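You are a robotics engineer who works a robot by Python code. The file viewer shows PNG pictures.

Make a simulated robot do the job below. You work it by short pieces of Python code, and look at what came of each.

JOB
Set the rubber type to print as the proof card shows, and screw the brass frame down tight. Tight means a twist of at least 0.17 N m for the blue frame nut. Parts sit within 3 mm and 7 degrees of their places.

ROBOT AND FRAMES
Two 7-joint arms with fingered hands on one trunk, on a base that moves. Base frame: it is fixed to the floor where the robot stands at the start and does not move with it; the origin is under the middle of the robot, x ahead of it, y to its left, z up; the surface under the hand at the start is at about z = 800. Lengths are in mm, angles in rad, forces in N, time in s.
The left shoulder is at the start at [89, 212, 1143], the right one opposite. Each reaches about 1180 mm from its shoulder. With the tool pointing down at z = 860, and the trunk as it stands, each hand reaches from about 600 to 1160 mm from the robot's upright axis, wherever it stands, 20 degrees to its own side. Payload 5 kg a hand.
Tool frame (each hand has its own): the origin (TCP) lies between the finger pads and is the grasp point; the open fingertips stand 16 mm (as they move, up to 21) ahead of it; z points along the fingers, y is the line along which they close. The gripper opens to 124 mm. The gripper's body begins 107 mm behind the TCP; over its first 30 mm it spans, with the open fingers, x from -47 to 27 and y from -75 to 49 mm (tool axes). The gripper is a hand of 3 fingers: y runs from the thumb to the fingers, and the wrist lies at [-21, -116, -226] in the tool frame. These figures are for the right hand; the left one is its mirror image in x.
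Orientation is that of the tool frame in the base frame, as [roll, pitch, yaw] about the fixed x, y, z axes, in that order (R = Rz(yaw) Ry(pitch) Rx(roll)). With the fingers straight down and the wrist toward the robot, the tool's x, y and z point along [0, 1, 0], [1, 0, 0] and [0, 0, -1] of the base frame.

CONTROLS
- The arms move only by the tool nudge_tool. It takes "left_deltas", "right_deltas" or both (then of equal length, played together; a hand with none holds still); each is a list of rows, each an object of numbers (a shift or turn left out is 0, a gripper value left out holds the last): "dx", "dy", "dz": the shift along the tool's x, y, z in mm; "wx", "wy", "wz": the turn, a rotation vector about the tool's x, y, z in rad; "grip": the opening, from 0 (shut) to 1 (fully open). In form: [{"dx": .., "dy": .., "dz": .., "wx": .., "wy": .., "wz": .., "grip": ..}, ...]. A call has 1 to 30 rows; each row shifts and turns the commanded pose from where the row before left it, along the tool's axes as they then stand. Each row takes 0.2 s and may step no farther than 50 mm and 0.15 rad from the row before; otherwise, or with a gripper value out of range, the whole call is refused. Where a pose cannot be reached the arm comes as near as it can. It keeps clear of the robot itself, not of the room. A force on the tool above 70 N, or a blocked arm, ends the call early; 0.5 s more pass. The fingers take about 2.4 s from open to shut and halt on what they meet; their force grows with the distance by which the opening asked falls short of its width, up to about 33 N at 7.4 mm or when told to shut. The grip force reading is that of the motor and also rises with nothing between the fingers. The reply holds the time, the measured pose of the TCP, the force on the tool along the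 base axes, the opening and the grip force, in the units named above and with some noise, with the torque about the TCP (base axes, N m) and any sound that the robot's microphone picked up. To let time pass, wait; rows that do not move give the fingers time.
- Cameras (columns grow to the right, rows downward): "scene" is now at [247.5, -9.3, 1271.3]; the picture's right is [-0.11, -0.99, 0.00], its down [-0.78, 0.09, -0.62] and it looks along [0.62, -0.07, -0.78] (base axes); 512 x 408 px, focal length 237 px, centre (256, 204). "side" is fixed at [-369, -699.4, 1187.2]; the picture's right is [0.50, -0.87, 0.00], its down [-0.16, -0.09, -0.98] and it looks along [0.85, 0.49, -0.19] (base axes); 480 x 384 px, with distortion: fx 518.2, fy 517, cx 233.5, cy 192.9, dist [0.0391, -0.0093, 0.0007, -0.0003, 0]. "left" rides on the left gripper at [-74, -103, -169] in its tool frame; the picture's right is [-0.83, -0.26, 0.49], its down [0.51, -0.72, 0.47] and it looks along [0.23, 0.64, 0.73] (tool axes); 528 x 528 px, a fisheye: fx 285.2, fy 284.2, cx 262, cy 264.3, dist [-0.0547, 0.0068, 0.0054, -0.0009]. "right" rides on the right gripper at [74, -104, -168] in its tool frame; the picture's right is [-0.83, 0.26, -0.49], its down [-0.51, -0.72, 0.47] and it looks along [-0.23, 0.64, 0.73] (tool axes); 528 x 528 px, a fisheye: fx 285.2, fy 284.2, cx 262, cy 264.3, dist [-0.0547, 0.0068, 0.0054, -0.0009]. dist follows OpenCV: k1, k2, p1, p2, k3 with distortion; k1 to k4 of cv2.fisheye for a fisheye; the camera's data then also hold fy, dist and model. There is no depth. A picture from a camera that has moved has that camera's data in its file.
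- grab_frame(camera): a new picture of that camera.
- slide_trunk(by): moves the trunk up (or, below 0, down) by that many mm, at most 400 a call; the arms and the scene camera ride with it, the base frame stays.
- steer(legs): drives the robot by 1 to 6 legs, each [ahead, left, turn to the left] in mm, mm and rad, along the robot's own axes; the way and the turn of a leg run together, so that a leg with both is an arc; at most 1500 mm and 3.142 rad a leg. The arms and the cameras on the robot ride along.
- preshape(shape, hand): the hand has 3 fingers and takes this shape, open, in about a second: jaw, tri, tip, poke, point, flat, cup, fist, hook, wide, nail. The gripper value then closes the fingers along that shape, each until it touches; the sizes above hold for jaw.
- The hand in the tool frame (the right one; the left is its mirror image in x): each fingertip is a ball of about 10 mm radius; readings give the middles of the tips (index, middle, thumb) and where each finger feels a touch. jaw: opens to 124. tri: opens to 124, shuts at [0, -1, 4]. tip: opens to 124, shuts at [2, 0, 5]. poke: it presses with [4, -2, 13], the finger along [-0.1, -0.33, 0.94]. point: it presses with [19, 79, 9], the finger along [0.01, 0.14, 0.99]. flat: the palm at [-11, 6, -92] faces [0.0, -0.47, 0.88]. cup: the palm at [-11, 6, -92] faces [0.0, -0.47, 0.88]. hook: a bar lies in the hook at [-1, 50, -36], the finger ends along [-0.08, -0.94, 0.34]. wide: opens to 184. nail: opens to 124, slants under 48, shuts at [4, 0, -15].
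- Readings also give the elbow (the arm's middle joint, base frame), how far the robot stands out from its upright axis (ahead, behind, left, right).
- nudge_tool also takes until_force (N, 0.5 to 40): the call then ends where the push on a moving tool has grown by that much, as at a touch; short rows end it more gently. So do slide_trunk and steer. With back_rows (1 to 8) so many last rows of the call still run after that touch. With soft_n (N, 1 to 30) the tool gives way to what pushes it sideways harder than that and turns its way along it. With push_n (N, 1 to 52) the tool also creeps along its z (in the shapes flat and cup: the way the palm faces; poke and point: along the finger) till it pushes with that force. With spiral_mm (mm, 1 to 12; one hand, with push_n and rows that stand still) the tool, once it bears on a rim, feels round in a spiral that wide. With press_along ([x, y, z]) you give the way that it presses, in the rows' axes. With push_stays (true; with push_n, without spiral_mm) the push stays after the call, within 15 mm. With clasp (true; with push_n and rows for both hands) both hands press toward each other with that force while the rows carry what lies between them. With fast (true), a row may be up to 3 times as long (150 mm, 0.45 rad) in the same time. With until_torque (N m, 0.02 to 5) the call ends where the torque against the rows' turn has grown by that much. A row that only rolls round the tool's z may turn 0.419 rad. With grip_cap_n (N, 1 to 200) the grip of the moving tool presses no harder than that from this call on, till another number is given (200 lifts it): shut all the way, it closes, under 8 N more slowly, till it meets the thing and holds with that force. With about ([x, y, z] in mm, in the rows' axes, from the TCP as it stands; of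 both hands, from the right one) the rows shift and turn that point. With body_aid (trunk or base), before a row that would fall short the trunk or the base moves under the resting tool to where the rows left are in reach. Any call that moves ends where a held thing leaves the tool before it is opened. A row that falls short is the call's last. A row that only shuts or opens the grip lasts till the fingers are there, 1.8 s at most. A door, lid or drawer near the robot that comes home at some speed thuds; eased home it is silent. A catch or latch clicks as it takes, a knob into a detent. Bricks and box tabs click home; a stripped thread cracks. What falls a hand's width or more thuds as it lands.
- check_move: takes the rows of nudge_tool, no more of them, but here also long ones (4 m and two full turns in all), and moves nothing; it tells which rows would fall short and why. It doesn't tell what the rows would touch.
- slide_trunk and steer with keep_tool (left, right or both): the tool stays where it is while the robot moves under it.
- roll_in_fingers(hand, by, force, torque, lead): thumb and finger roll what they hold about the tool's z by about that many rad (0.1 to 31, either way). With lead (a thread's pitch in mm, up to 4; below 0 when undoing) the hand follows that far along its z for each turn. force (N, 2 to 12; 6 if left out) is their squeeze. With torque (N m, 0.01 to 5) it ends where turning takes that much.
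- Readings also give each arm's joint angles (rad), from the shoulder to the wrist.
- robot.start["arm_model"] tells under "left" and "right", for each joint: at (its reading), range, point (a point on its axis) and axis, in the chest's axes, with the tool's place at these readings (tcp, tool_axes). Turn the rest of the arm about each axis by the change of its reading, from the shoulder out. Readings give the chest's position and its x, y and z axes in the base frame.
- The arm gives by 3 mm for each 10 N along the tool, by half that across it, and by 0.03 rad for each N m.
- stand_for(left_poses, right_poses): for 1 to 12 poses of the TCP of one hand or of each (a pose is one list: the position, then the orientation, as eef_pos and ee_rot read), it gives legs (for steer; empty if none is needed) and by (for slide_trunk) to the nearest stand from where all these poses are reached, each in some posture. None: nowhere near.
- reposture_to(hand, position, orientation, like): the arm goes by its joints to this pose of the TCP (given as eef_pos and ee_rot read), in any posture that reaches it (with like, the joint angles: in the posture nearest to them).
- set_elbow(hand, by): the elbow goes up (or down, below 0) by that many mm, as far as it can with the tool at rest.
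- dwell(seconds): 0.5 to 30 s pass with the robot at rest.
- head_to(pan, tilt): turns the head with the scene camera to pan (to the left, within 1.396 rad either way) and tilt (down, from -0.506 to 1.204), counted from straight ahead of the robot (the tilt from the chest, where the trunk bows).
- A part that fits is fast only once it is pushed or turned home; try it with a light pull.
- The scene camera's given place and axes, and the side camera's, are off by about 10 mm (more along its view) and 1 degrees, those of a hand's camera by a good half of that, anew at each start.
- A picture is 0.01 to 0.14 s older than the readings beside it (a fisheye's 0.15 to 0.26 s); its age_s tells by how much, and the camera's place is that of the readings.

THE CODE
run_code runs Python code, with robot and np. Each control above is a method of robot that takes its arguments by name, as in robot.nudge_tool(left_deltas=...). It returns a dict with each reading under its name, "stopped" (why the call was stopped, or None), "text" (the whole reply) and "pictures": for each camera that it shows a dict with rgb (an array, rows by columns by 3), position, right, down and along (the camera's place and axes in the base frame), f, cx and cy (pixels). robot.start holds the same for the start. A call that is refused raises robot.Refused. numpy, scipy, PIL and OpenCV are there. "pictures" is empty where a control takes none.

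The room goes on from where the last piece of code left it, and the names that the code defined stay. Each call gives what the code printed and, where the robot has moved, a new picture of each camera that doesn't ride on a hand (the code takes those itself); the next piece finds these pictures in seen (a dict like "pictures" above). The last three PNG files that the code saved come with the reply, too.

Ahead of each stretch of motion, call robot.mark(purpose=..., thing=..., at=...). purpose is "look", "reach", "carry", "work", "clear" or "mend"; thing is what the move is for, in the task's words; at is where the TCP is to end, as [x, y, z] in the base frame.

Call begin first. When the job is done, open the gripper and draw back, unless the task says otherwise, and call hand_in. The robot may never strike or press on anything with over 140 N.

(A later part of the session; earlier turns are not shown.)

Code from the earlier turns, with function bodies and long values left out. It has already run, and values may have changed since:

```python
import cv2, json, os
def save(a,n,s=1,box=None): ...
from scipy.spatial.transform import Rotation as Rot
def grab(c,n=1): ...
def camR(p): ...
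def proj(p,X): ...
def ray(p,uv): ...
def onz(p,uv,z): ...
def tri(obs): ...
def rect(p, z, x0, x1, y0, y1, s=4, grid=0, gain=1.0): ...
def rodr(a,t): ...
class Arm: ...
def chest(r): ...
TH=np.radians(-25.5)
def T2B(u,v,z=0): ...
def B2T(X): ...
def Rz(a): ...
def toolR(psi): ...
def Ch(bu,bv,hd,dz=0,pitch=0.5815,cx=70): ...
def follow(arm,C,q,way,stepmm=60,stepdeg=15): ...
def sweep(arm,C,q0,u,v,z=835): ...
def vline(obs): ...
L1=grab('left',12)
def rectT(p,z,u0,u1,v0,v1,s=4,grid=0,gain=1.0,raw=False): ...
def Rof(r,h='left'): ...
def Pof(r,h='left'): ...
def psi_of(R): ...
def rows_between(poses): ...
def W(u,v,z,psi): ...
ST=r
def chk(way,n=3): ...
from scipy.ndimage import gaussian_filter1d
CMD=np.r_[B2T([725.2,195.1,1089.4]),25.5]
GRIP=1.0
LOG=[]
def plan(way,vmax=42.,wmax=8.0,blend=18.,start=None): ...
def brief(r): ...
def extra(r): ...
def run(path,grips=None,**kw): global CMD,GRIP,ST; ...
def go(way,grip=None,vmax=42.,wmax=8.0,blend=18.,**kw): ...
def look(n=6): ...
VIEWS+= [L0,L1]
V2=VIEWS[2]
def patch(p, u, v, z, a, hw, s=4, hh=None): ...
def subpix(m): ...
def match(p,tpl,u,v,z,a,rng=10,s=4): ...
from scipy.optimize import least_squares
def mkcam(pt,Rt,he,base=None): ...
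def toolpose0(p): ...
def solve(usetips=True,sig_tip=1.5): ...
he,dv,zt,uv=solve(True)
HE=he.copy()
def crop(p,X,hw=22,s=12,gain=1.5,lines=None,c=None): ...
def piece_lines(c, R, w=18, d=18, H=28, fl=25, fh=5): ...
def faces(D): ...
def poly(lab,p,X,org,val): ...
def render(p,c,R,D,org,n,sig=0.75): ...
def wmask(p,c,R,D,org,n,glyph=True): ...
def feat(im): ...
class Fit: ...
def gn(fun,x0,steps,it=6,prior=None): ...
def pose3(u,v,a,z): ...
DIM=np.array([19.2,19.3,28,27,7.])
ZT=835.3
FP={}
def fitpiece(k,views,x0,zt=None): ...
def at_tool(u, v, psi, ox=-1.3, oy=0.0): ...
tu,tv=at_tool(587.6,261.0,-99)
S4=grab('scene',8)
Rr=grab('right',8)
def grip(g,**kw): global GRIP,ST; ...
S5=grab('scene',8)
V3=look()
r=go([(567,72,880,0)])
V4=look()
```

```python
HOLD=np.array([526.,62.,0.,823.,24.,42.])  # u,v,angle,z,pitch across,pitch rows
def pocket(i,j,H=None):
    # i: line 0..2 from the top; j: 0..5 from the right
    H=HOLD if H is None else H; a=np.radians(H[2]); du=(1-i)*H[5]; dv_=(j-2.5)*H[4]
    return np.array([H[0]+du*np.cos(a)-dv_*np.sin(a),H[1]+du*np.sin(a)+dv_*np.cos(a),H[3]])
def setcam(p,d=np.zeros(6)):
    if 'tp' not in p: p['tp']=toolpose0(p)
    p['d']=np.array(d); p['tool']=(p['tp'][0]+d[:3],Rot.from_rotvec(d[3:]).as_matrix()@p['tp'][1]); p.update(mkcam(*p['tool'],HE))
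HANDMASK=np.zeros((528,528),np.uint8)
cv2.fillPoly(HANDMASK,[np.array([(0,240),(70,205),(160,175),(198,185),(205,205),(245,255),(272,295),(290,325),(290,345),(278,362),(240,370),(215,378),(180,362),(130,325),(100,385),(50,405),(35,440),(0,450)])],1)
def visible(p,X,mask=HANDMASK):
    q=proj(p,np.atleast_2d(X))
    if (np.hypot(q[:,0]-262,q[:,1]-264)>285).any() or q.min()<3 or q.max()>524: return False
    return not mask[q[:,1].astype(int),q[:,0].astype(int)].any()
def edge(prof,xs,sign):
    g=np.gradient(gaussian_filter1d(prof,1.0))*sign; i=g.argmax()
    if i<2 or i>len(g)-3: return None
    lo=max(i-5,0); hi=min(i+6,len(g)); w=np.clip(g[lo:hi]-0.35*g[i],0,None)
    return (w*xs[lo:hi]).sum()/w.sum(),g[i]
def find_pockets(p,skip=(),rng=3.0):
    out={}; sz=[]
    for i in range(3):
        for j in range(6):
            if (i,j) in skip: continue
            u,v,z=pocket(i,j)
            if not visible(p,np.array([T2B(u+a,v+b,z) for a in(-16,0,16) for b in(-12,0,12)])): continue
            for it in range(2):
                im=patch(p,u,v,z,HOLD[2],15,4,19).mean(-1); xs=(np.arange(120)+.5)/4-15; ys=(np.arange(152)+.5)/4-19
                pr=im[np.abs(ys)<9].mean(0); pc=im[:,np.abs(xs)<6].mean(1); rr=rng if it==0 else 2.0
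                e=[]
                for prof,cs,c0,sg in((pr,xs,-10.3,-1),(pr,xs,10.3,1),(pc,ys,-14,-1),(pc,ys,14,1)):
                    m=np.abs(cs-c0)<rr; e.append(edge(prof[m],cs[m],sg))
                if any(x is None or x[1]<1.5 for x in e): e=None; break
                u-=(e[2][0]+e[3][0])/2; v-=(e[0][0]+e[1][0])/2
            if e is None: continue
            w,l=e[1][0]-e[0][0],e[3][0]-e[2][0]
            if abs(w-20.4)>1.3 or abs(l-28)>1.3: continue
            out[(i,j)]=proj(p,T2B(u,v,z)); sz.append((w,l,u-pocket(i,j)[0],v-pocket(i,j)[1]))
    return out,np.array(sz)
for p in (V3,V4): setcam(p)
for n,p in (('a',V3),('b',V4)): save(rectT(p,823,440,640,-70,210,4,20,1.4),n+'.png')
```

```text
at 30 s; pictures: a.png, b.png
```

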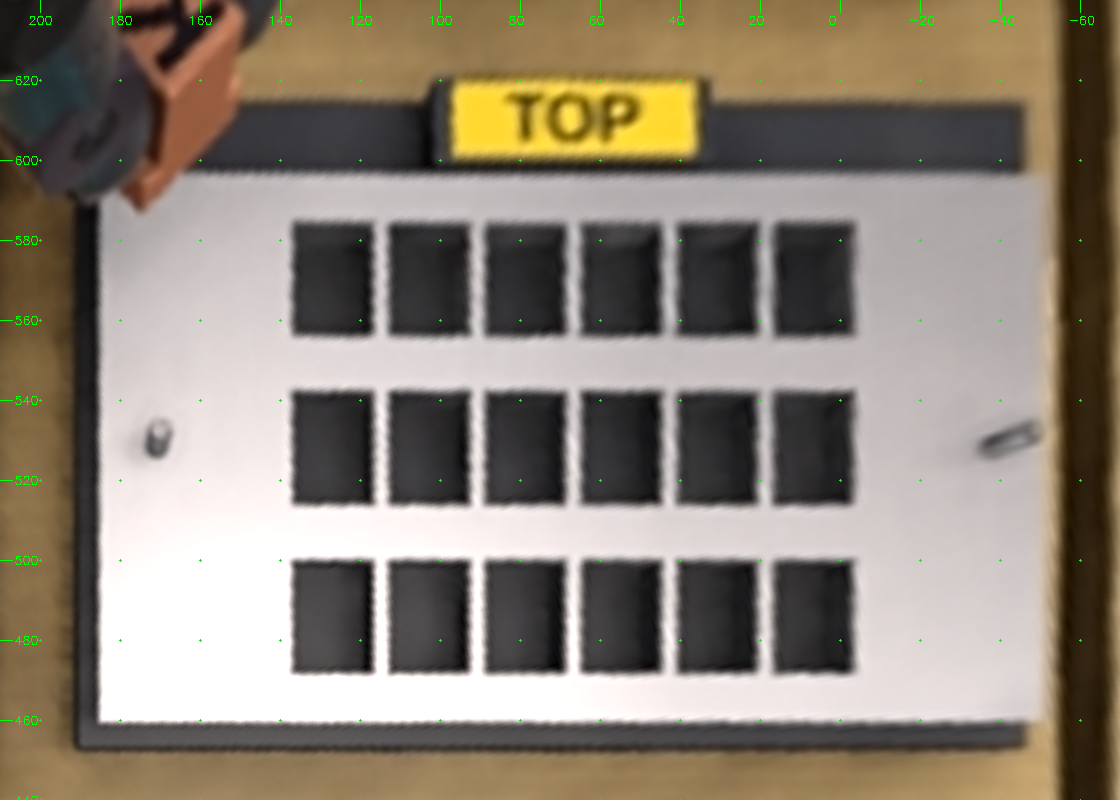

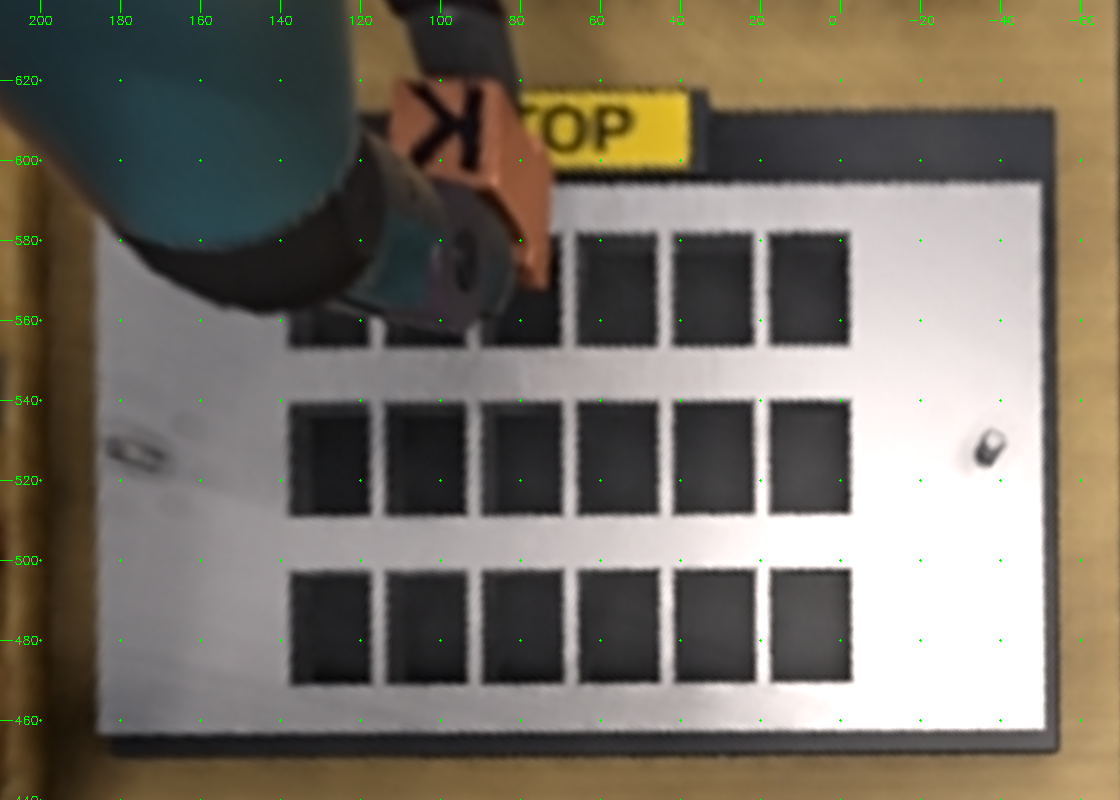

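```python
HOLD=np.array([527.,67.,0.,823.,24.1,42.2])
for p,d in zip(VIEWS[:3],dv): setcam(p,d)
TPL={k:patch(V2 if k not in('4','F') else L1,*FP[k][:2],ZT,FP[k][2],8.3) for k in FP if k[0]!='b'}
GONE={'K'}
def find_pieces(p,rng=5,gone=None):
    gone=GONE if gone is None else gone
    out={}
    for k,t in TPL.items():
        if k in gone: continue
        u,v,a=FP[k]; X=T2B(u,v,ZT)
        if not visible(p,np.array([T2B(u+x,v+y,ZT) for x in(-11,11) for y in(-11,11)])): continue
        d=X-p['position']
        if -d[2]/np.linalg.norm(d)<0.6: continue
        uu,vv,sc=match(p,t,u,v,ZT,a,rng)
        if sc>0.9 and max(abs(uu-u),abs(vv-v))<rng-0.5: out[k]=proj(p,T2B(uu,vv,ZT))
    return out
for n,p in enumerate(VIEWS):
    p['obs']=find_pieces(p,6,set() if n<3 else None); p['pk'],sz=find_pockets(p)
    print(n,len(p['obs']),len(p['pk']),sz.mean(0).round(2) if len(sz) else '')
def BA(views,verbose=True,extra_res=None):
    global HE,ZT,HOLD
    nv=len(views); nm=[k for k in TPL]
    def unpack(x): return x[:6],x[6],x[7:13],x[13:13+2*len(nm)].reshape(-1,2),x[13+2*len(nm):].reshape(nv,6)
    uv0=np.array([FP[k][:2] for k in nm])
    def res(x):
        he,zt,H,uv,dv=unpack(x); out=[he[:3]/5,he[3:]/0.01,[(zt-832)/6],((uv-uv0)/30).ravel()]
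        Xs={k:T2B(*uv[i],zt) for i,k in enumerate(nm)}
        for i in range(3):
            for j in range(6): Xs[(i,j)]=T2B(*pocket(i,j,H))
        if extra_res: out.append(extra_res(he,zt,H))
        for p,d in zip(views,dv):
            c=mkcam(p['tp'][0]+d[:3],Rot.from_rotvec(d[3:]).as_matrix()@p['tp'][1],he)
            out+= [d[:3]/0.6,d[3:]/0.0015]
            o={**p['obs'],**p['pk']}
            if o: out.append(((proj(c,np.array([Xs[k] for k in o]))-np.array(list(o.values())))/0.2).ravel())
        return np.concatenate(out)
    x0=np.r_[HE,ZT,HOLD,uv0.ravel(),np.array([p['d'] for p in views]).ravel()]
    s=least_squares(res,x0,x_scale='jac',loss='soft_l1',f_scale=2); sd=np.sqrt(np.diag(np.linalg.inv(s.jac.T@s.jac)))
    he,zt,H,uv,dv=unpack(s.x); sh,sz,sH,suv,_=unpack(sd)
    HE=he.copy(); ZT=zt; HOLD=H.copy()
    sh_=np.mean([uv[i]-FP[k][:2] for i,k in enumerate(nm)],0)
    for k in FP:
        if k in nm: FP[k][:2]=uv[nm.index(k)]
        else: FP[k][:2]+=sh_
    for p,d in zip(views,dv): setcam(p,d)
    print('cost %.0f/%d'%(2*s.cost,len(s.fun)),'he',he[:3].round(2),np.degrees(he[3:]).round(2),'sd',sh[:3].round(2),np.degrees(sh[3:]).round(2),'zt %.1f+-%.1f'%(zt,sz),'shift',sh_.round(2),suv.mean(0).round(2))
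    print('HOLD',H.round(2),sH.round(2))
    if verbose: print(np.c_[dv[:,:3],np.degrees(dv[:,3:])].round(2))
np.set_printoptions(suppress=True,linewidth=170)
BA(VIEWS)
for n,p in enumerate(VIEWS):
    p['obs']=find_pieces(p,3,set() if n<3 else None); p['pk'],sz=find_pockets(p)
    print(n,len(p['obs']),len(p['pk']),(sz.mean(0).round(2),sz.std(0).round(2)) if len(sz) else '')
BA(VIEWS)
```

```text
0 16 0 
1 21 0 
2 19 18 [19.56 28.06  0.43 -1.16]
3 9 18 [20.27 28.42  0.93 -0.31]
4 2 14 [20.49 28.47 -1.55  0.47]
cost 26/315 he [-2.76 -4.34 -0.43] [ 0.04 -0.1   0.09] sd [0.81 0.93 3.85] [0.12 0.09 0.1 ] zt 831.3+-3.9 shift [ 0.2  -1.43] [0.77 0.76]
HOLD [525.98  65.63  -0.28 819.96  23.95  41.99] [0.88 0.85 0.12 3.88 0.06 0.1 ]
[[-0.32 -0.16 -0.31  0.    0.02 -0.01]
 [ 0.23  0.28  0.14  0.03 -0.04 -0.  ]
 [ 0.24 -0.12  0.09  0.06 -0.01  0.21]
 [-0.2   0.33 -0.21 -0.07  0.05  0.02]
 [ 0.05 -0.32  0.3   0.01  0.   -0.24]]
0 16 0 
1 21 0 
2 19 18 (array([19.5 , 28.  , -0.01, -0.02]), array([0.2 , 0.16, 0.12, 0.11]))
3 9 18 (array([20.21, 28.31, -0.01, -0.  ]), array([0.12, 0.08, 0.04, 0.04]))
4 2 14 (array([20.45, 28.41,  0.  ,  0.01]), array([0.08, 0.07, 0.05, 0.03]))
cost 26/315 he [-2.75 -4.32 -0.43] [ 0.04 -0.1   0.08] sd [0.81 0.93 3.85] [0.12 0.09 0.1 ] zt 831.3+-3.9 shift [ 0.01 -0.02] [0.77 0.76]
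HOLD [525.98  65.61  -0.28 819.98  23.95  41.99] [0.88 0.85 0.12 3.88 0.06 0.1 ]
[[-0.33 -0.16 -0.31  0.    0.02 -0.01]
 [ 0.22  0.28  0.13  0.03 -0.04 -0.  ]
 [ 0.25 -0.12  0.08  0.05 -0.01  0.21]
 [-0.2   0.32 -0.2  -0.07  0.05  0.02]
 [ 0.05 -0.32  0.31  0.01  0.   -0.24]]
at 30 s; pictures: none, as the robot has not moved
```

```python
THUMB=np.zeros((528,528),np.uint8)
cv2.fillPoly(THUMB,[np.array([(200,250),(228,290),(238,320),(246,322),(254,324),(262,322),(270,324),(276,330),(279,338),(279,350),(270,365),(200,380)])],1)
RT0=np.array([[0,1,0],[1,0,0],[0,0,-1.]]).T   # piece axes (up,left,z) in the tool frame
def held_pose(x):
    # x: top middle (tool x,y,z), rotation vector in tool axes (deg)
    return np.array(x[:3],float),Rot.from_rotvec(np.radians(x[3:6])).as_matrix()@RT0
def held_edges(D):
    w,d,H,fl,fh=D; b=w/2
    return [((d/2,b,0),(d/2,-b,0),1),((d/2,b,0),(-d/2,b,0),1),((d/2,-b,0),(-d/2,-b,0),0.3),((-d/2,-b,0),(-d/2,b,0),0.5),
            ((d/2,-b,0),(d/2,-b,-12),1),((-d/2,-b,0),(-d/2,-b,fh-H),0.6),((fl/2,-b,-H),(-fl/2,-b,-H),1.3),((fl/2,-b,fh-H),(fl/2,-b,-H),0.7),((-fl/2,-b,-H),(-fl/2,-b+6,-H),1.3)]
def sample(img,q):
    q=q.astype(np.float32); return cv2.remap(img,q[...,0].reshape(q.shape[0],-1),q[...,1].reshape(q.shape[0],-1),cv2.INTER_CUBIC).reshape(q.shape[:-1]+(3,))
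def edge_obs(img,cam,c,R,E,rng,mask=None,step=2.0,trim=1.6):
    O=[]; ts=np.arange(-rng-1,rng+1.01,0.25)
    for n,(a,b,wt) in enumerate(E):
        a=np.array(a,float); b=np.array(b,float); qa,qb=proj(cam,c+np.array([a,b])@R.T); L=np.linalg.norm(qb-qa)
        if L<2*trim+0.5: continue
        for s in np.linspace(trim/L,1-trim/L,max(int((L-2*trim)/step)+1,1)):
            X=a+(b-a)*s; q,q2=proj(cam,c+np.array([X,X+(b-a)*0.01])@R.T); t=(q2-q)/np.linalg.norm(q2-q); nr=np.array([-t[1],t[0]])
            if q.min()<8 or q.max()>519: continue
            if mask is not None and mask[int(round(q[1])),int(round(q[0]))]: continue
            pr=sample(img,q+ts[:,None,None]*nr+np.array([-.8,0,.8])[None,:,None]*t).mean(1)
            g=np.linalg.norm(np.gradient(gaussian_filter1d(pr,1.2,axis=0),axis=0),axis=1)*4
            gw=g*np.exp(-0.5*(ts/(rng*0.9))**2); pk=[i for i in range(3,len(ts)-3) if g[i]>=g[i-1] and g[i]>g[i+1]]
            if not pk: continue
            i=max(pk,key=lambda i:gw[i])
            if g[i]<4: continue
            di=0.5*(g[i-1]-g[i+1])/(g[i-1]-2*g[i]+g[i+1])
            O.append((X,q+nr*(ts[i]+di*.25),nr,wt*min(g[i]/12,1),n))
    return O
def fit_held(p,x0,sig,D=None,show=None,rngs=(3.5,2.5,1.5,1.5),mask=THUMB):
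    D=DIM if D is None else D
    cam=mkcam(np.zeros(3),np.eye(3),HE); img=p['f32'].astype(np.float32); x=np.array(x0,float); x0=np.array(x0,float); E=held_edges(D)
    for rng in rngs:
        O=edge_obs(img,cam,*held_pose(x),E,rng,mask)
        X=np.array([o[0] for o in O]); Q=np.array([o[1] for o in O]); N=np.array([o[2] for o in O]); Wt=np.array([o[3] for o in O])
        def res(x):
            c,R=held_pose(x); e=((proj(cam,c+X@R.T)-Q)*N).sum(1)*Wt/0.4
            return np.r_[np.sign(e)*np.sqrt(np.log1p(e**2)),(x-x0)/sig]
        s=least_squares(res,x); x=s.x
    c,R=held_pose(x); e=((proj(cam,c+X@R.T)-Q)*N).sum(1); ids=np.array([o[4] for o in O])
    cam['f32']=p['f32']; im=crop(cam,None,36,11,1.7,[[c+R@np.array(a),c+R@np.array(b)] for a,b,_ in E],c=(264,320))
    for q in Q: cv2.circle(im,tuple(np.round((q-[264,320]+36)*11).astype(int).tolist()),2,(0,255,255),-1)
    if show: save(im,show)
    foot=c-R[:,2]*D[2]
    return dict(x=x,foot=foot,R=R,im=im,n=len(O),med=np.median(np.abs(e)),per=[round(float(np.median(e[ids==i])),2) if (ids==i).any() else None for i in range(len(E))],sd=np.sqrt(np.diag(np.linalg.inv(s.jac.T@s.jac))))
ims=[]
for p in (V3,V4):
  for D in (np.array([19,19,28,27,7.]),np.array([18.5,18.5,28,26.5,6.5])):
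    h=fit_held(p,[-1.3,0.2,-1.8,0,0,0],np.array([3,3,0.5,4,4,5]),D); ims.append(h['im'])
    print(h['x'].round(2),h['foot'].round(2),h['n'],round(h['med'],2),h['per'],h['sd'].round(2))
save(np.hstack([ims[0],ims[2]]),'a.png')
```

```text
[-2.65  1.26 -2.17  3.76 -2.05  3.69] [-3.59 -0.61 25.75] 55 0.19 [0.06, -0.17, 1.25, -0.22, 0.17, -0.17, 0.06, -0.08, 0.43] [0.27 0.4  0.46 1.11 0.51 0.55]
[-1.79  1.81 -1.94  4.47 -4.74  3.33] [-4.04 -0.44 25.88] 52 0.29 [-0.03, 0.2, -1.13, -0.49, 1.0, -0.22, 0.09, -0.15, 1.15] [0.31 0.38 0.48 1.28 0.6  0.66]
[-2.74  0.72 -2.11  1.07 -2.17  3.09] [-3.78  0.17 25.87] 50 0.28 [0.05, -0.25, 1.22, 0.89, 0.19, -0.37, 0.05, 0.55, 1.27] [0.29 0.4  0.48 1.52 0.55 0.69]
[-1.88  1.59 -1.96  4.88 -5.12  2.69] [-4.31 -0.85 25.83] 55 0.45 [-0.01, 0.16, -1.2, 0.32, 0.87, -0.17, 0.06, 0.36, 1.2] [0.3  0.38 0.48 1.27 0.61 0.69]
at 30 s; pictures: a.png
```

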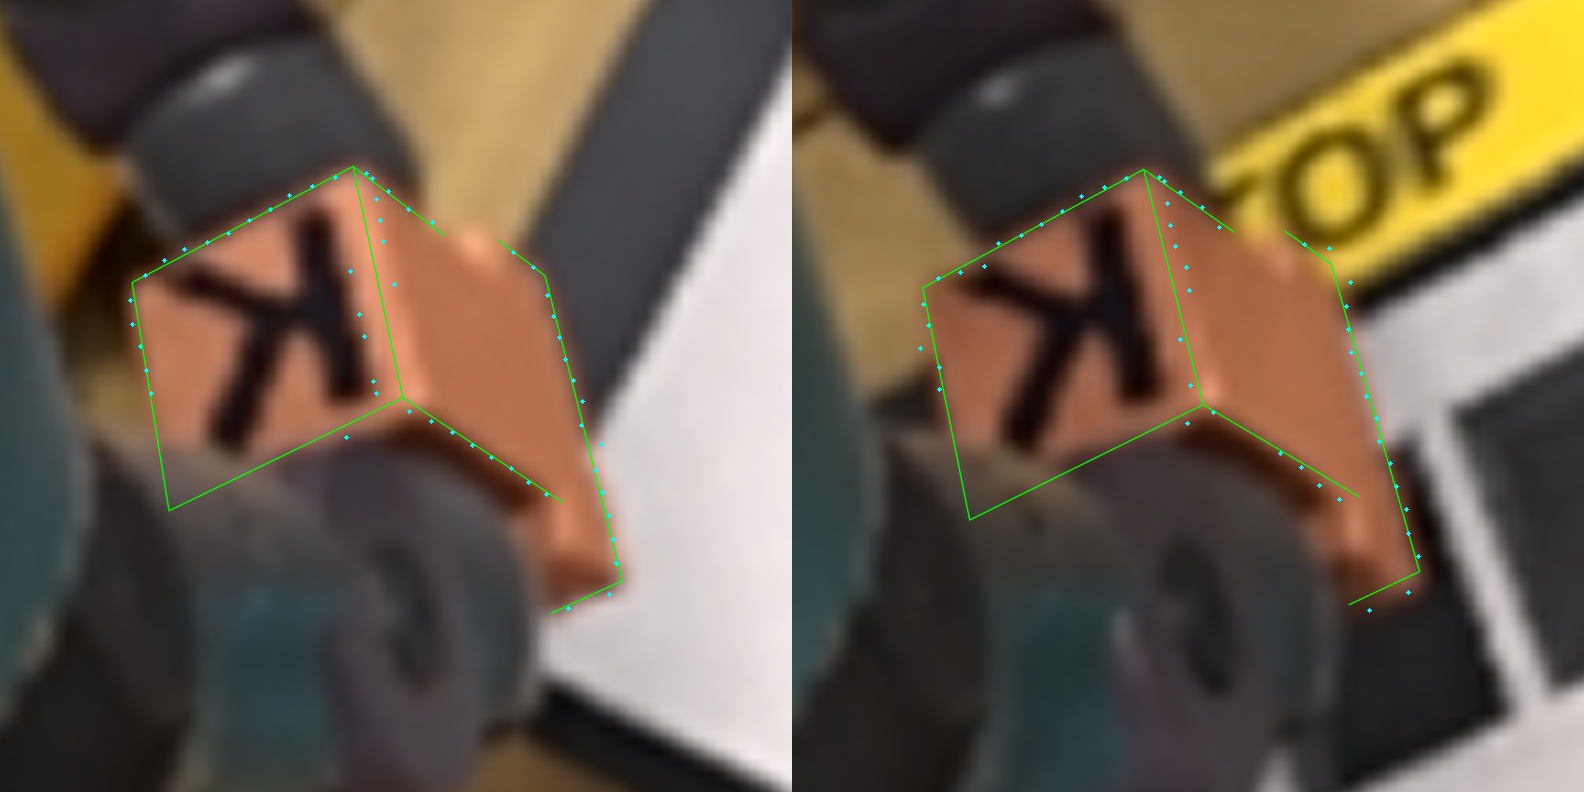

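```python
def lin(p,g=2.2):
    q=dict(p); q['f32']=(255*(p['f32']/255.)**g*4).astype(np.float32); return q
for g in (1.0,1.6,2.2):
    print(g,[find_pockets(lin(p,g))[1].mean(0)[:2].round(2) for p in (V2,V3,V4)])
def held_edges(D):
    w,d,H,fl,fh=D; b=w/2
    return [((d/2,b,0),(d/2,-b,0),1),((d/2,b,0),(-d/2,b,0),1),((-d/2,-b,0),(-d/2,b,0),0.3),
            ((d/2,-b,0),(d/2,-b,-12),1),((-d/2,-b,0),(-d/2,-b,fh-H),0.6),((fl/2,-b,-H),(-fl/2,-b,-H),1.3),((fl/2,-b,fh-H),(fl/2,-b,-H),0.7),((-fl/2,-b,-H),(-fl/2,-b+6,-H),1.3)]
ims=[]
for D in (np.array([19,19,28,27,7.]),np.array([19.5,19.5,27.5,27.5,6.5]),np.array([19.5,19.5,28.5,27.5,6.5]),np.array([20,20,28,28,6.5])):
  for p in (V3,V4):
    q=lin(p); h=fit_held(q,[-2.5,0.5,-1.8,2,-1,3.5],np.array([3,3,0.7,3,4,5]),D); ims.append(h['im'])
    print(D,h['x'].round(2),h['foot'].round(2),h['n'],round(h['med'],2),h['per'])
save(np.hstack([ims[2],ims[3]]),'a.png')
```

```text
1.0 [array([19.49, 27.99]), array([20.21, 28.31]), array([20.45, 28.41])]
1.6 [array([20.06, 28.67]), array([20.71, 28.77]), array([20.84, 28.78])]
2.2 [array([20.39, 29.09]), array([21.06, 29.11]), array([21.14, 29.07])]
[19. 19. 28. 27.  7.] [-2.9   0.68 -2.19  3.52 -1.25  1.94] [-3.48 -1.05 25.75] 43 0.12 [0.11, 0.02, 0.64, 0.01, -0.02, -0.0, 0.06, 0.37]
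[19. 19. 28. 27.  7.] [-2.62  0.85 -1.94  2.82 -1.98  3.21] [-3.55 -0.55 26.01] 42 0.2 [0.07, -0.04, 0.67, -0.04, 0.23, -0.03, 0.12, -0.0]
[19.5 19.5 27.5 27.5  6.5] [-2.86  0.66 -1.84  3.57 -0.91  1.81] [-3.27 -1.06 25.6 ] 45 0.13 [0.1, 0.16, 0.1, -0.36, -0.06, 0.01, 0.02, 0.12]
[19.5 19.5 27.5 27.5  6.5] [-2.46  0.7  -1.6   1.86 -2.23  3.93] [-3.5  -0.23 25.87] 42 0.22 [-0.06, 0.17, None, -0.22, 0.48, 0.03, -0.03, -0.07]
[19.5 19.5 28.5 27.5  6.5] [-2.93  0.81 -1.63  2.13  0.25  2.34] [-2.79 -0.24 26.85] 44 0.15 [0.0, 0.15, -0.24, -0.54, -0.06, 0.02, -0.04, 0.04]
[19.5 19.5 28.5 27.5  6.5] [-2.38  0.7  -1.35  0.19 -1.15  3.98] [-2.95  0.59 27.15] 41 0.2 [-0.06, 0.26, None, -0.2, 0.17, -0.05, 0.08, -0.11]
[20.  20.  28.  28.   6.5] [-3.12  0.67 -1.48  1.56  0.96  2.54] [-2.64 -0.08 26.5 ] 46 0.18 [0.02, 0.18, -0.91, -0.75, -0.13, 0.01, -0.34, -0.08]
[20.  20.  28.  28.   6.5] [-2.86  0.61 -1.25  0.19  0.28  3.17] [-2.72  0.53 26.75] 44 0.25 [-0.07, 0.08, None, -0.85, 0.22, -0.03, -0.29, -0.22]
at 30 s; pictures: a.png
```

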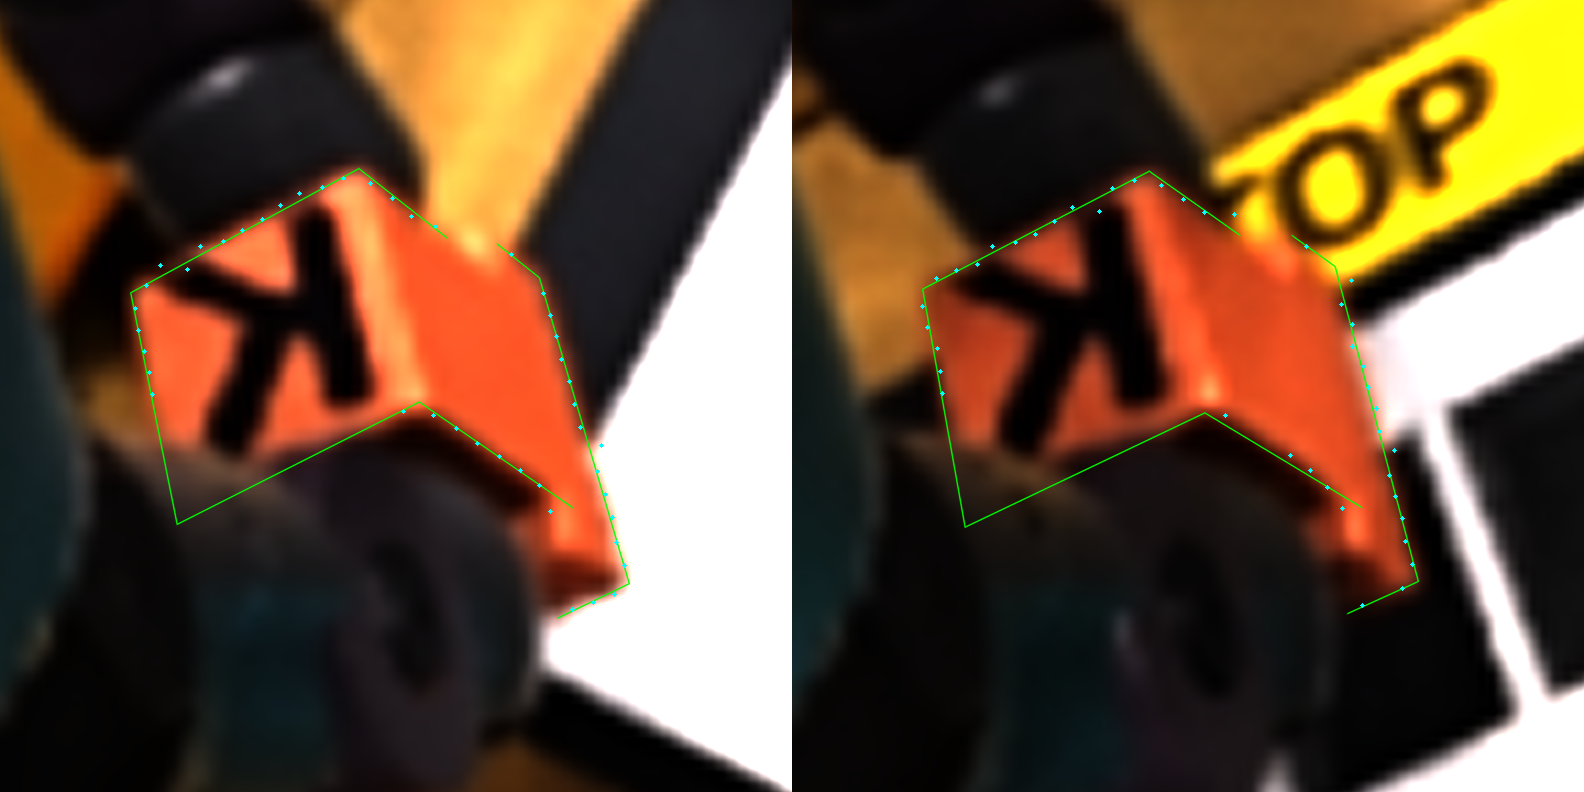

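```python
DH=np.array([19.5,19.5,27.7,27.5,6.5])
FULL=set()
def locate(p,skip=None,verbose=True):
    # true tool pose of a view from pockets and pieces
    skip=FULL if skip is None else skip
    setcam(p); q=lin(p)
    for it in range(2):
        q.update({k:p[k] for k in('position','right','down','along')})
        p['pk'],sz=find_pockets2(q,skip); p['obs']=find_pieces(p,4)
        o={**p['obs'],**p['pk']}
        if not o: break
        Xs=np.array([T2B(*pocket(*k)) if isinstance(k,tuple) else T2B(*FP[k][:2],ZT) for k in o]); Q=np.array(list(o.values()))
        def res(d):
            c=mkcam(p['tp'][0]+d[:3],Rot.from_rotvec(d[3:]).as_matrix()@p['tp'][1],HE)
            return np.r_[d[:3]/0.6,d[3:]/np.array([.0015,.0015,.003]),((proj(c,Xs)-Q)/0.15).ravel()]
        s=least_squares(res,p['d'],x_scale='jac',loss='soft_l1',f_scale=2); setcam(p,s.x)
    t=B2T(p['tool'][0]); ps=psi_of(p['tool'][1]); ps=p['cmd'][3]+(ps-p['cmd'][3]+180)%360-180
    p['true']=np.r_[t,ps]
    if verbose: print('located by %d pockets %d pieces: true-cmd'%(len(p['pk']),len(p['obs'])),(p['true']-p['cmd']).round(2),'meas-cmd',(B2T(Pof(p['st']))-p['cmd'][:3]).round(1),'rms %.2f'%(np.sqrt(np.mean(s.fun[6:]**2))*0.15 if o else 0))
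    return p
def find_pockets2(p,skip=(),rng=3.0):
    out={}; sz=[]
    for i in range(3):
        for j in range(6):
            if (i,j) in skip: continue
            u,v,z=pocket(i,j)
            if not visible(p,np.array([T2B(u+a,v+b,z) for a in(-16,0,16) for b in(-12,0,12)])): continue
            for it in range(2):
                im=patch(p,u,v,z,HOLD[2],15,4,19).mean(-1); xs=(np.arange(120)+.5)/4-15; ys=(np.arange(152)+.5)/4-19
                pr=im[np.abs(ys)<9].mean(0); pc=im[:,np.abs(xs)<6].mean(1); rr=rng if it==0 else 2.0
                e=[]
                for prof,cs,c0,sg in((pr,xs,-10.55,-1),(pr,xs,10.55,1),(pc,ys,-14.55,-1),(pc,ys,14.55,1)):
                    m=np.abs(cs-c0)<rr; e.append(edge(prof[m],cs[m],sg))
                if any(x is None or x[1]<1.5 for x in e): e=None; break
                u-=(e[2][0]+e[3][0])/2; v-=(e[0][0]+e[1][0])/2
            if e is None: continue
            w,l=e[1][0]-e[0][0],e[3][0]-e[2][0]
            if not(20.2<w<21.6) or abs(l-29.1)>0.5: continue
            out[(i,j)]=proj(p,T2B(u,v,z)); sz.append((w,l))
    return out,np.array(sz)
for p in VIEWS[2:]: locate(p)
def aim(slot,foot,yaw,gap):
    # TCP pose that puts the foot (tool frame) 'gap' over the pocket's rim
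    u,v,z=pocket(*slot); psi=HOLD[2]+yaw
    return np.r_[at_tool(u,v,psi,foot[0],foot[1]),z+foot[2]+gap,psi]
tg=aim((0,3),[-3.2,-0.4,26.1],3.0,3.0); print(tg)
r=go([(tg[0],tg[1],862,tg[3]),tg],vmax=14,blend=6)
p=locate(look())
h=fit_held(lin(p),[-2.6,0.7,-1.7,2,-1,3],np.array([3,3,0.4,3,4,5]),DH)
def report(p,h,slot):
    pt,Rt=p['tool']; f=B2T(pt+Rt@h['foot']); Rw=Rt@h['R']; yaw=np.degrees(np.arctan2(Rw[1,0],Rw[0,0])-TH); yaw=(yaw-HOLD[2]+180)%360-180
    off=f-pocket(*slot); print('held',h['x'].round(2),'foot',h['foot'].round(2),'med %.2f'%h['med'],'| foot-pocket',off.round(2),'yaw %.1f'%yaw,'lean',(B2T(Rw[:,2])[:2]*57.3).round(1))
    return off,yaw
def pocket_lines(slot):
    u,v,z=pocket(*slot); R=Rz(np.radians(HOLD[2])+TH)
    return [[T2B(u,v,z)+R@np.array([a*14.55,b*10.55,0]) for a,b in[(1,1),(1,-1),(-1,-1),(-1,1),(1,1)]]]
def show_place(p,h,slot,name='a.png'):
    pt,Rt=p['tool']; c,R=held_pose(h['x']); c=pt+Rt@c; R=Rt@R
    E=[[c+R@np.array(a),c+R@np.array(b)] for a,b,_ in held_edges(DH)]
    a=crop(p,None,36,10,1.7,None,c=(268,322)); b=crop(p,None,36,10,1.7,E+pocket_lines(slot),c=(268,322))
    save(np.hstack([a,b]),name)
off,yaw=report(p,h,(0,3)); show_place(p,h,(0,3))
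```

```text
located by 15 pockets 18 pieces: true-cmd [0.67 0.8  0.33 0.19] meas-cmd [0.8 1.7 0.4] rms 0.05
located by 18 pockets 9 pieces: true-cmd [ 0.28  0.44 -0.58 -0.09] meas-cmd [ 1.2  0.4 -0.7] rms 0.04
located by 14 pockets 2 pieces: true-cmd [-0.04  0.08 -0.31 -0.18] meas-cmd [-0.4  0.7 -1.3] rms 0.04
[568.28065111  80.5967214  849.0812728    2.72212146]
t 30.9 meas [568.1  79.2 848.4] psi 2.4 tilt [-0.1 -0.2] | cmd [568.3  80.6 849.1   2.7] | F [ 0.8  0.9 -0.5] gap 14.6 gf 9.8 elbow [231. 418. 863.] stop None {'left_touch': [[-3.4, 10.3, 4.3], None, [-1.0, -9.7, 4.1]], "left joints allow a turn about the tool's z of": [4.014, -1.745]}
located by 12 pockets 1 pieces: true-cmd [-0.44  0.57  0.27 -0.11] meas-cmd [-0.1 -1.4 -0.7] rms 0.05
held [-2.5   0.85 -1.68  5.92 -8.23  0.31] foot [-6.45 -2.01 25.58] med 0.20 | foot-pocket [-1.91 -2.79  3.8 ] yaw 2.2 lean [5.5 8.5]
at 31 s; pictures: scene, side, a.png
```

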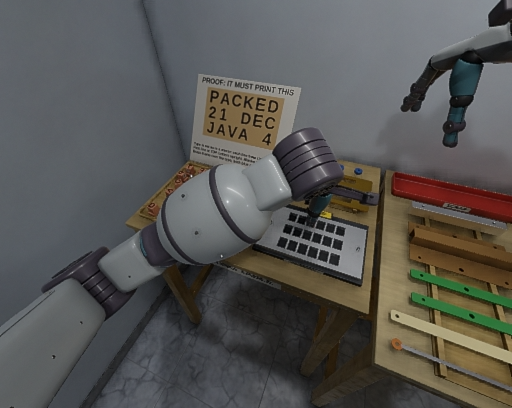

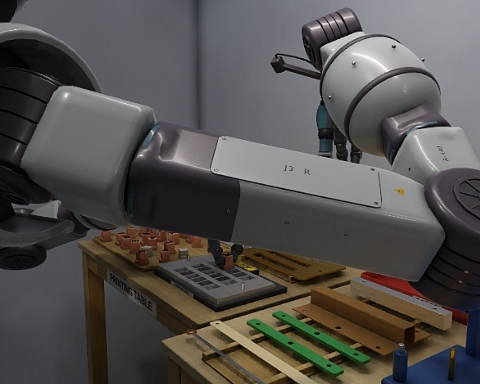

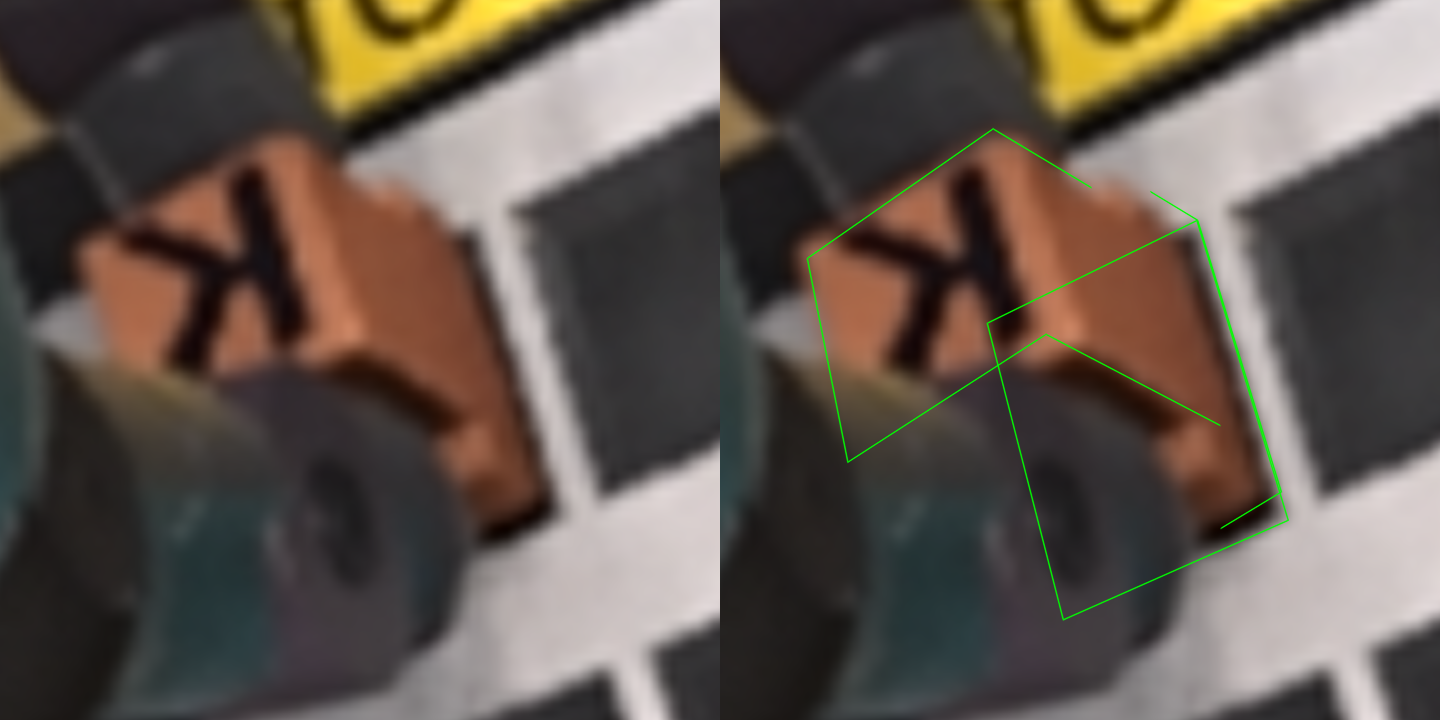

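```python
print(ST['left_fingertips'])
def redness(p):
    L=(p['f32']/255.)**2.2*1000; q=dict(p)
    F=L[...,0]-1.12*L[...,1]
    q['f32']=np.repeat(F[...,None],3,-1).astype(np.float32); return q
THUMB=np.zeros((528,528),np.uint8)
cv2.fillPoly(THUMB,[np.array([(200,250),(228,290),(238,318),(246,320),(254,321),(262,320),(270,322),(276,328),(280,337),(280,350),(270,365),(200,380)])],1)
def held_edges(D):
    w,d,H,fl,fh=D; b=w/2   # each runs so that the rubber lies on a known side
    return [((d/2,-b,0),(d/2,b,0),0.7),((d/2,b,0),(-d/2,b,0),1),
            ((d/2,-b,-16),(d/2,-b,0),1),((-d/2,-b,fh-H),(-d/2,-b,0),-0.5),((-fl/2,-b,-H),(fl/2,-b,-H),1.3),((fl/2,-b,-H),(fl/2,-b,fh-H),0.8),((-fl/2,-b+7,-H),(-fl/2,-b,-H),1.3)]
def edge_obs(img,cam,c,R,E,rng,mask=None,step=1.5,trim=1.8,pol=True):
    O=[]; ts=np.arange(-rng-1,rng+1.01,0.25)
    for n,(a,b,wt) in enumerate(E):
        a=np.array(a,float); b=np.array(b,float); qa,qb=proj(cam,c+np.array([a,b])@R.T); L=np.linalg.norm(qb-qa)
        if L<2*trim+0.5: continue
        for s in np.linspace(trim/L,1-trim/L,max(int((L-2*trim)/step)+1,1)):
            X=a+(b-a)*s; q,q2=proj(cam,c+np.array([X,X+(b-a)*0.01])@R.T); t=(q2-q)/np.linalg.norm(q2-q); nr=np.array([-t[1],t[0]])
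            if q.min()<8 or q.max()>519: continue
            if mask is not None and mask[int(round(q[1])),int(round(q[0]))]: continue
            pr=sample(img,q+ts[:,None,None]*nr+np.array([-.8,0,.8])[None,:,None]*t).mean(1)
            g=np.gradient(gaussian_filter1d(pr,1.2,axis=0),axis=0)*4
            g=-g[:,0]*np.sign(wt)*(1 if n!=3 else -1) if pol else np.linalg.norm(g,axis=1)
            gw=g*np.exp(-0.5*(ts/(rng*0.9))**2); pk=[i for i in range(3,len(ts)-3) if g[i]>=g[i-1] and g[i]>g[i+1]]
            if not pk: continue
            i=max(pk,key=lambda i:gw[i])
            if g[i]<2: continue
            di=0.5*(g[i-1]-g[i+1])/(g[i-1]-2*g[i]+g[i+1])
            O.append((X,q+nr*(ts[i]+di*.25),nr,abs(wt)*min(g[i]/8,1),n))
    return O
V5=p; ims=[]
for p in (V3,V4,V5):
    h=fit_held(redness(p),[-2.6,0.7,-1.7,2,-1,3],np.array([3,3,0.4,3,4,5]),DH); ims.append(h['im'][100:700,80:680]); print(h['per'],h['n']); report(p,h,(0,3))
save(np.hstack(ims),'b.png'); show_place(V5,h,(0,3))
```

```text
[[-3.1, 17.0, 4.5], [12.2, -2.9, -70.2], [-0.6, -18.2, 3.3]]
[-0.39, 0.07, 0.3, -1.65, 0.03, -0.69, -0.2] 49
held [-3.12  0.81 -1.87  5.71 -0.43 -0.75] foot [-3.35 -1.94 25.69] med 0.23 | foot-pocket [ 3.59 96.7  48.74] yaw -39.1 lean [ 4.7 -3.2]
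[-0.18, 0.35, 0.04, None, 0.01, -0.16, -0.01] 47
held [-2.06  0.7  -1.66  1.63 -3.14  4.64] foot [-3.55 -0.15 25.99] med 0.20 | foot-pocket [-1.22 -8.9  33.73] yaw -4.6 lean [1.7 3.2]
[0.04, 0.03, -0.14, 0.17, 0.03, -0.51, -0.05] 50
held [-3.64  0.19 -1.62 -1.1   0.48  1.87] foot [-3.41  0.72 26.07] med 0.14 | foot-pocket [0.68 0.36 3.3 ] yaw 1.0 lean [-1.1 -0.4]
at 31 s; pictures: b.png, a.png
```

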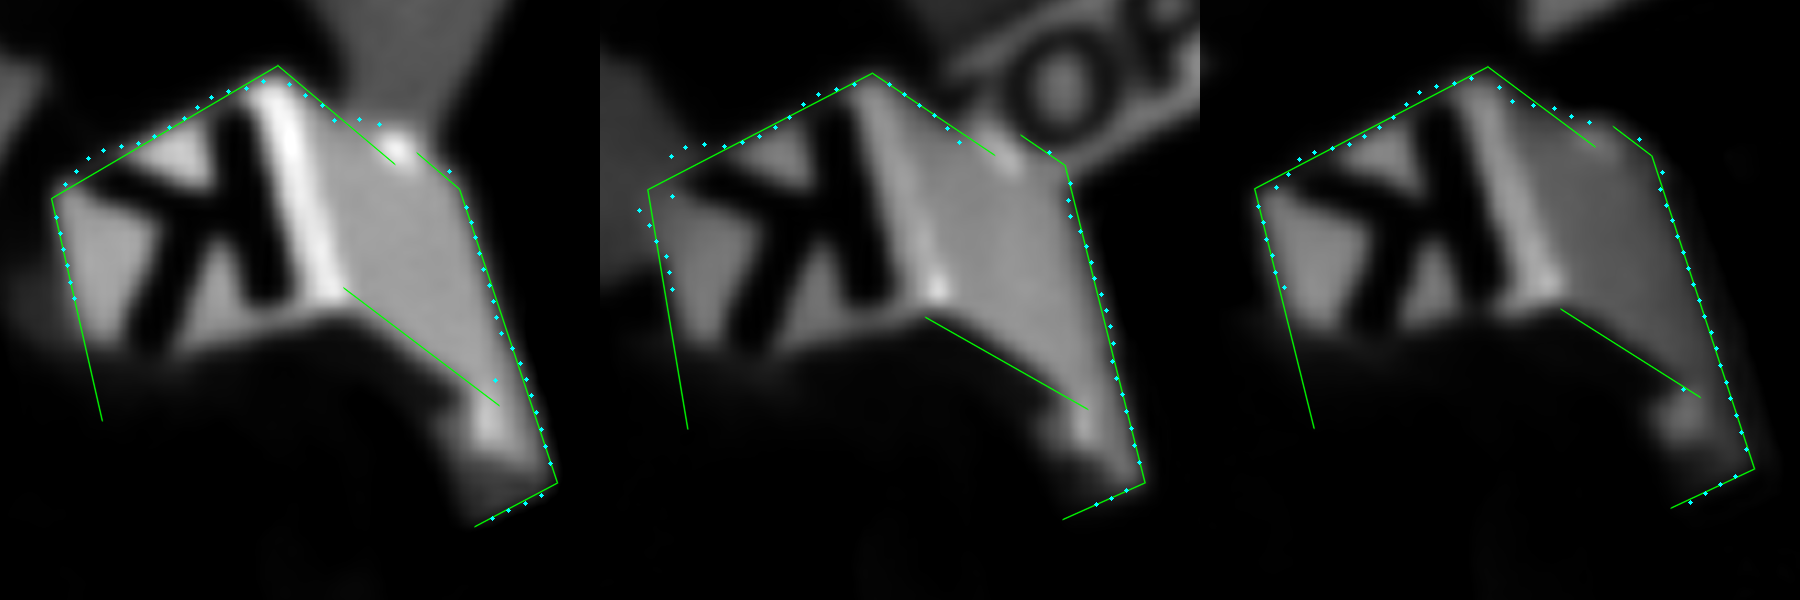

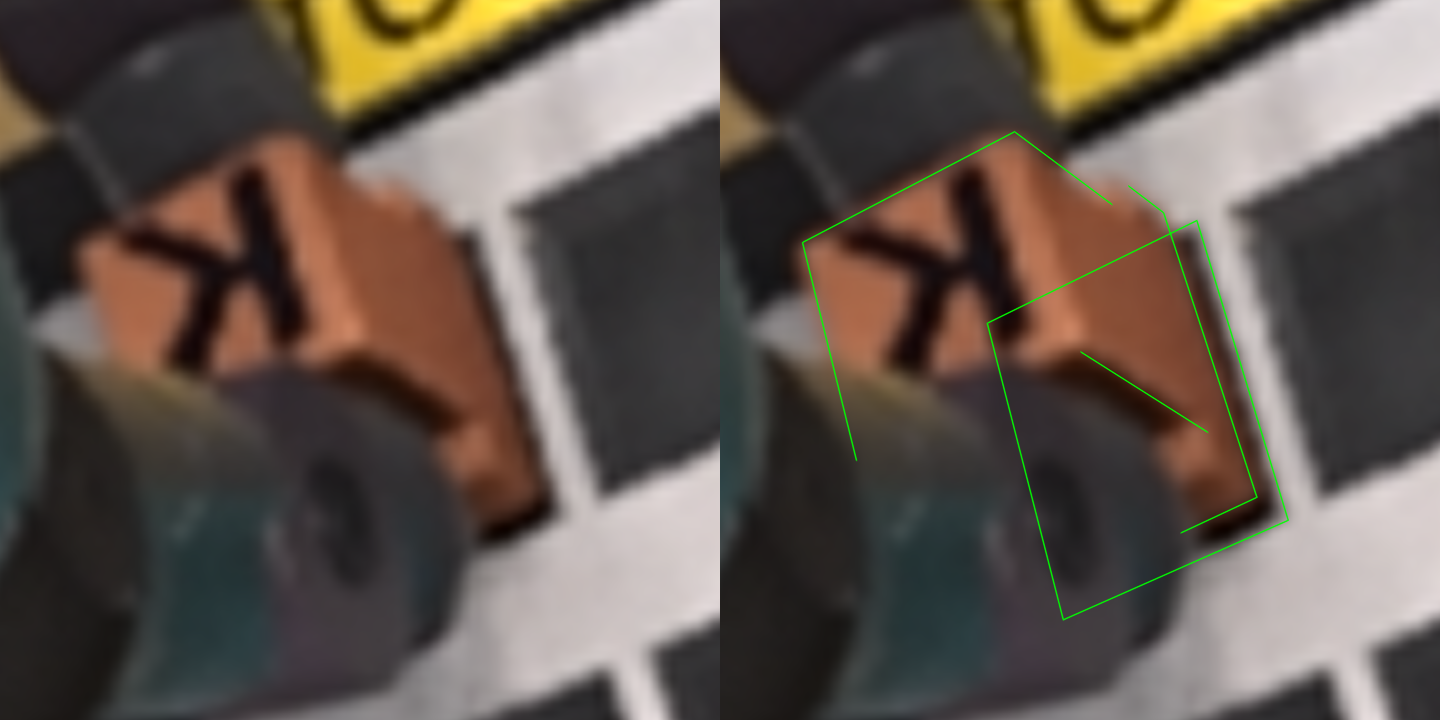

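```python
c0=CMD.copy(); c1=c0+[-0.6,-0.35,-1.5,-0.8]
path=[c0,c1]+[c1+[0,0,-d,0] for d in (1.5,3,4.5,6,7.5,9,10.5)]
r=run(path,until_force=3)
print(r['text'][:600])
p=locate(look())
h=fit_held(redness(p),[-3.2,0.4,-1.7,0,0,2],np.array([3,3,0.6,3,4,5]),DH); report(p,h,(0,3)); show_place(p,h,(0,3))
```

```text
t 32.1 meas [567.5  81.2 847.9] psi 2.0 tilt [ 0.  -0.1] | cmd [567.7  80.2 837.1   1.9] | F [ 1.3 -0.6  0.6] gap 14.5 gf 9.8 elbow [229. 421. 864.] stop stopped in row 4 (left hand): the force on the tool changed by as much as was asked; the commanded pose now lies on the row's line, as far along as the tool got {'left_touch': [[-2.4, 10.0, 5.8], None, [-1.2, -9.9, 3.0]], "left joints allow a turn about the tool's z of": [4.014, -1.745], 'stopped in row 4 (left hand)': "the force on the tool changed by as much as was asked; the commanded pose now lies on the row's line, as far along as the tool got"}
t: 32.1
left_eef_pos: [547.2, -171.0, 847.9]
left_ee_rot: [3.141, 0.001, 1.161]
left_contact_force: [0.9, -1.1, 0.6]
left_torque: [-0.02, 0.01, -0.02]
left_finger_gap: 14.5
left_finger_force: 9.8
left_shape: tip
left_fingertips: [[-3.1, 17.0, 4.5], [12.2, -2.9, -70.2], [-0.6, -18.2, 3.3]]
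left_touch: [[-2.4, 10.0, 5.8], -, [-1.2, -9.9, 3.0]]
left_joint angles: [1.484, 0.253, -1.058, 2.059, 0.504, -1.731, 0.888]
left_elbow: [388.1, 281.4, 864.0]
right_eef_pos: [606.4, -389.3, 1051.4]
right_ee_rot: [-3.141, -0.001, 1.571]
right_contact_force: [-0.5, -0.7, 0.0]
right_torque: [0.03, -0.02, -0.01]

located by 0 pockets 0 pieces: true-cmd [-0.08  0.49  5.41  0.05] meas-cmd [-0.2  1.  10.8] rms 0.00
held [-3.32  0.52 -1.71  2.31 -0.24  0.58] foot [-3.44 -0.6  25.97] med 0.19 | foot-pocket [-0.91 -0.11 -3.46] yaw 1.7 lean [2.3 0.3]
at 32 s; pictures: scene, side, a.png
```

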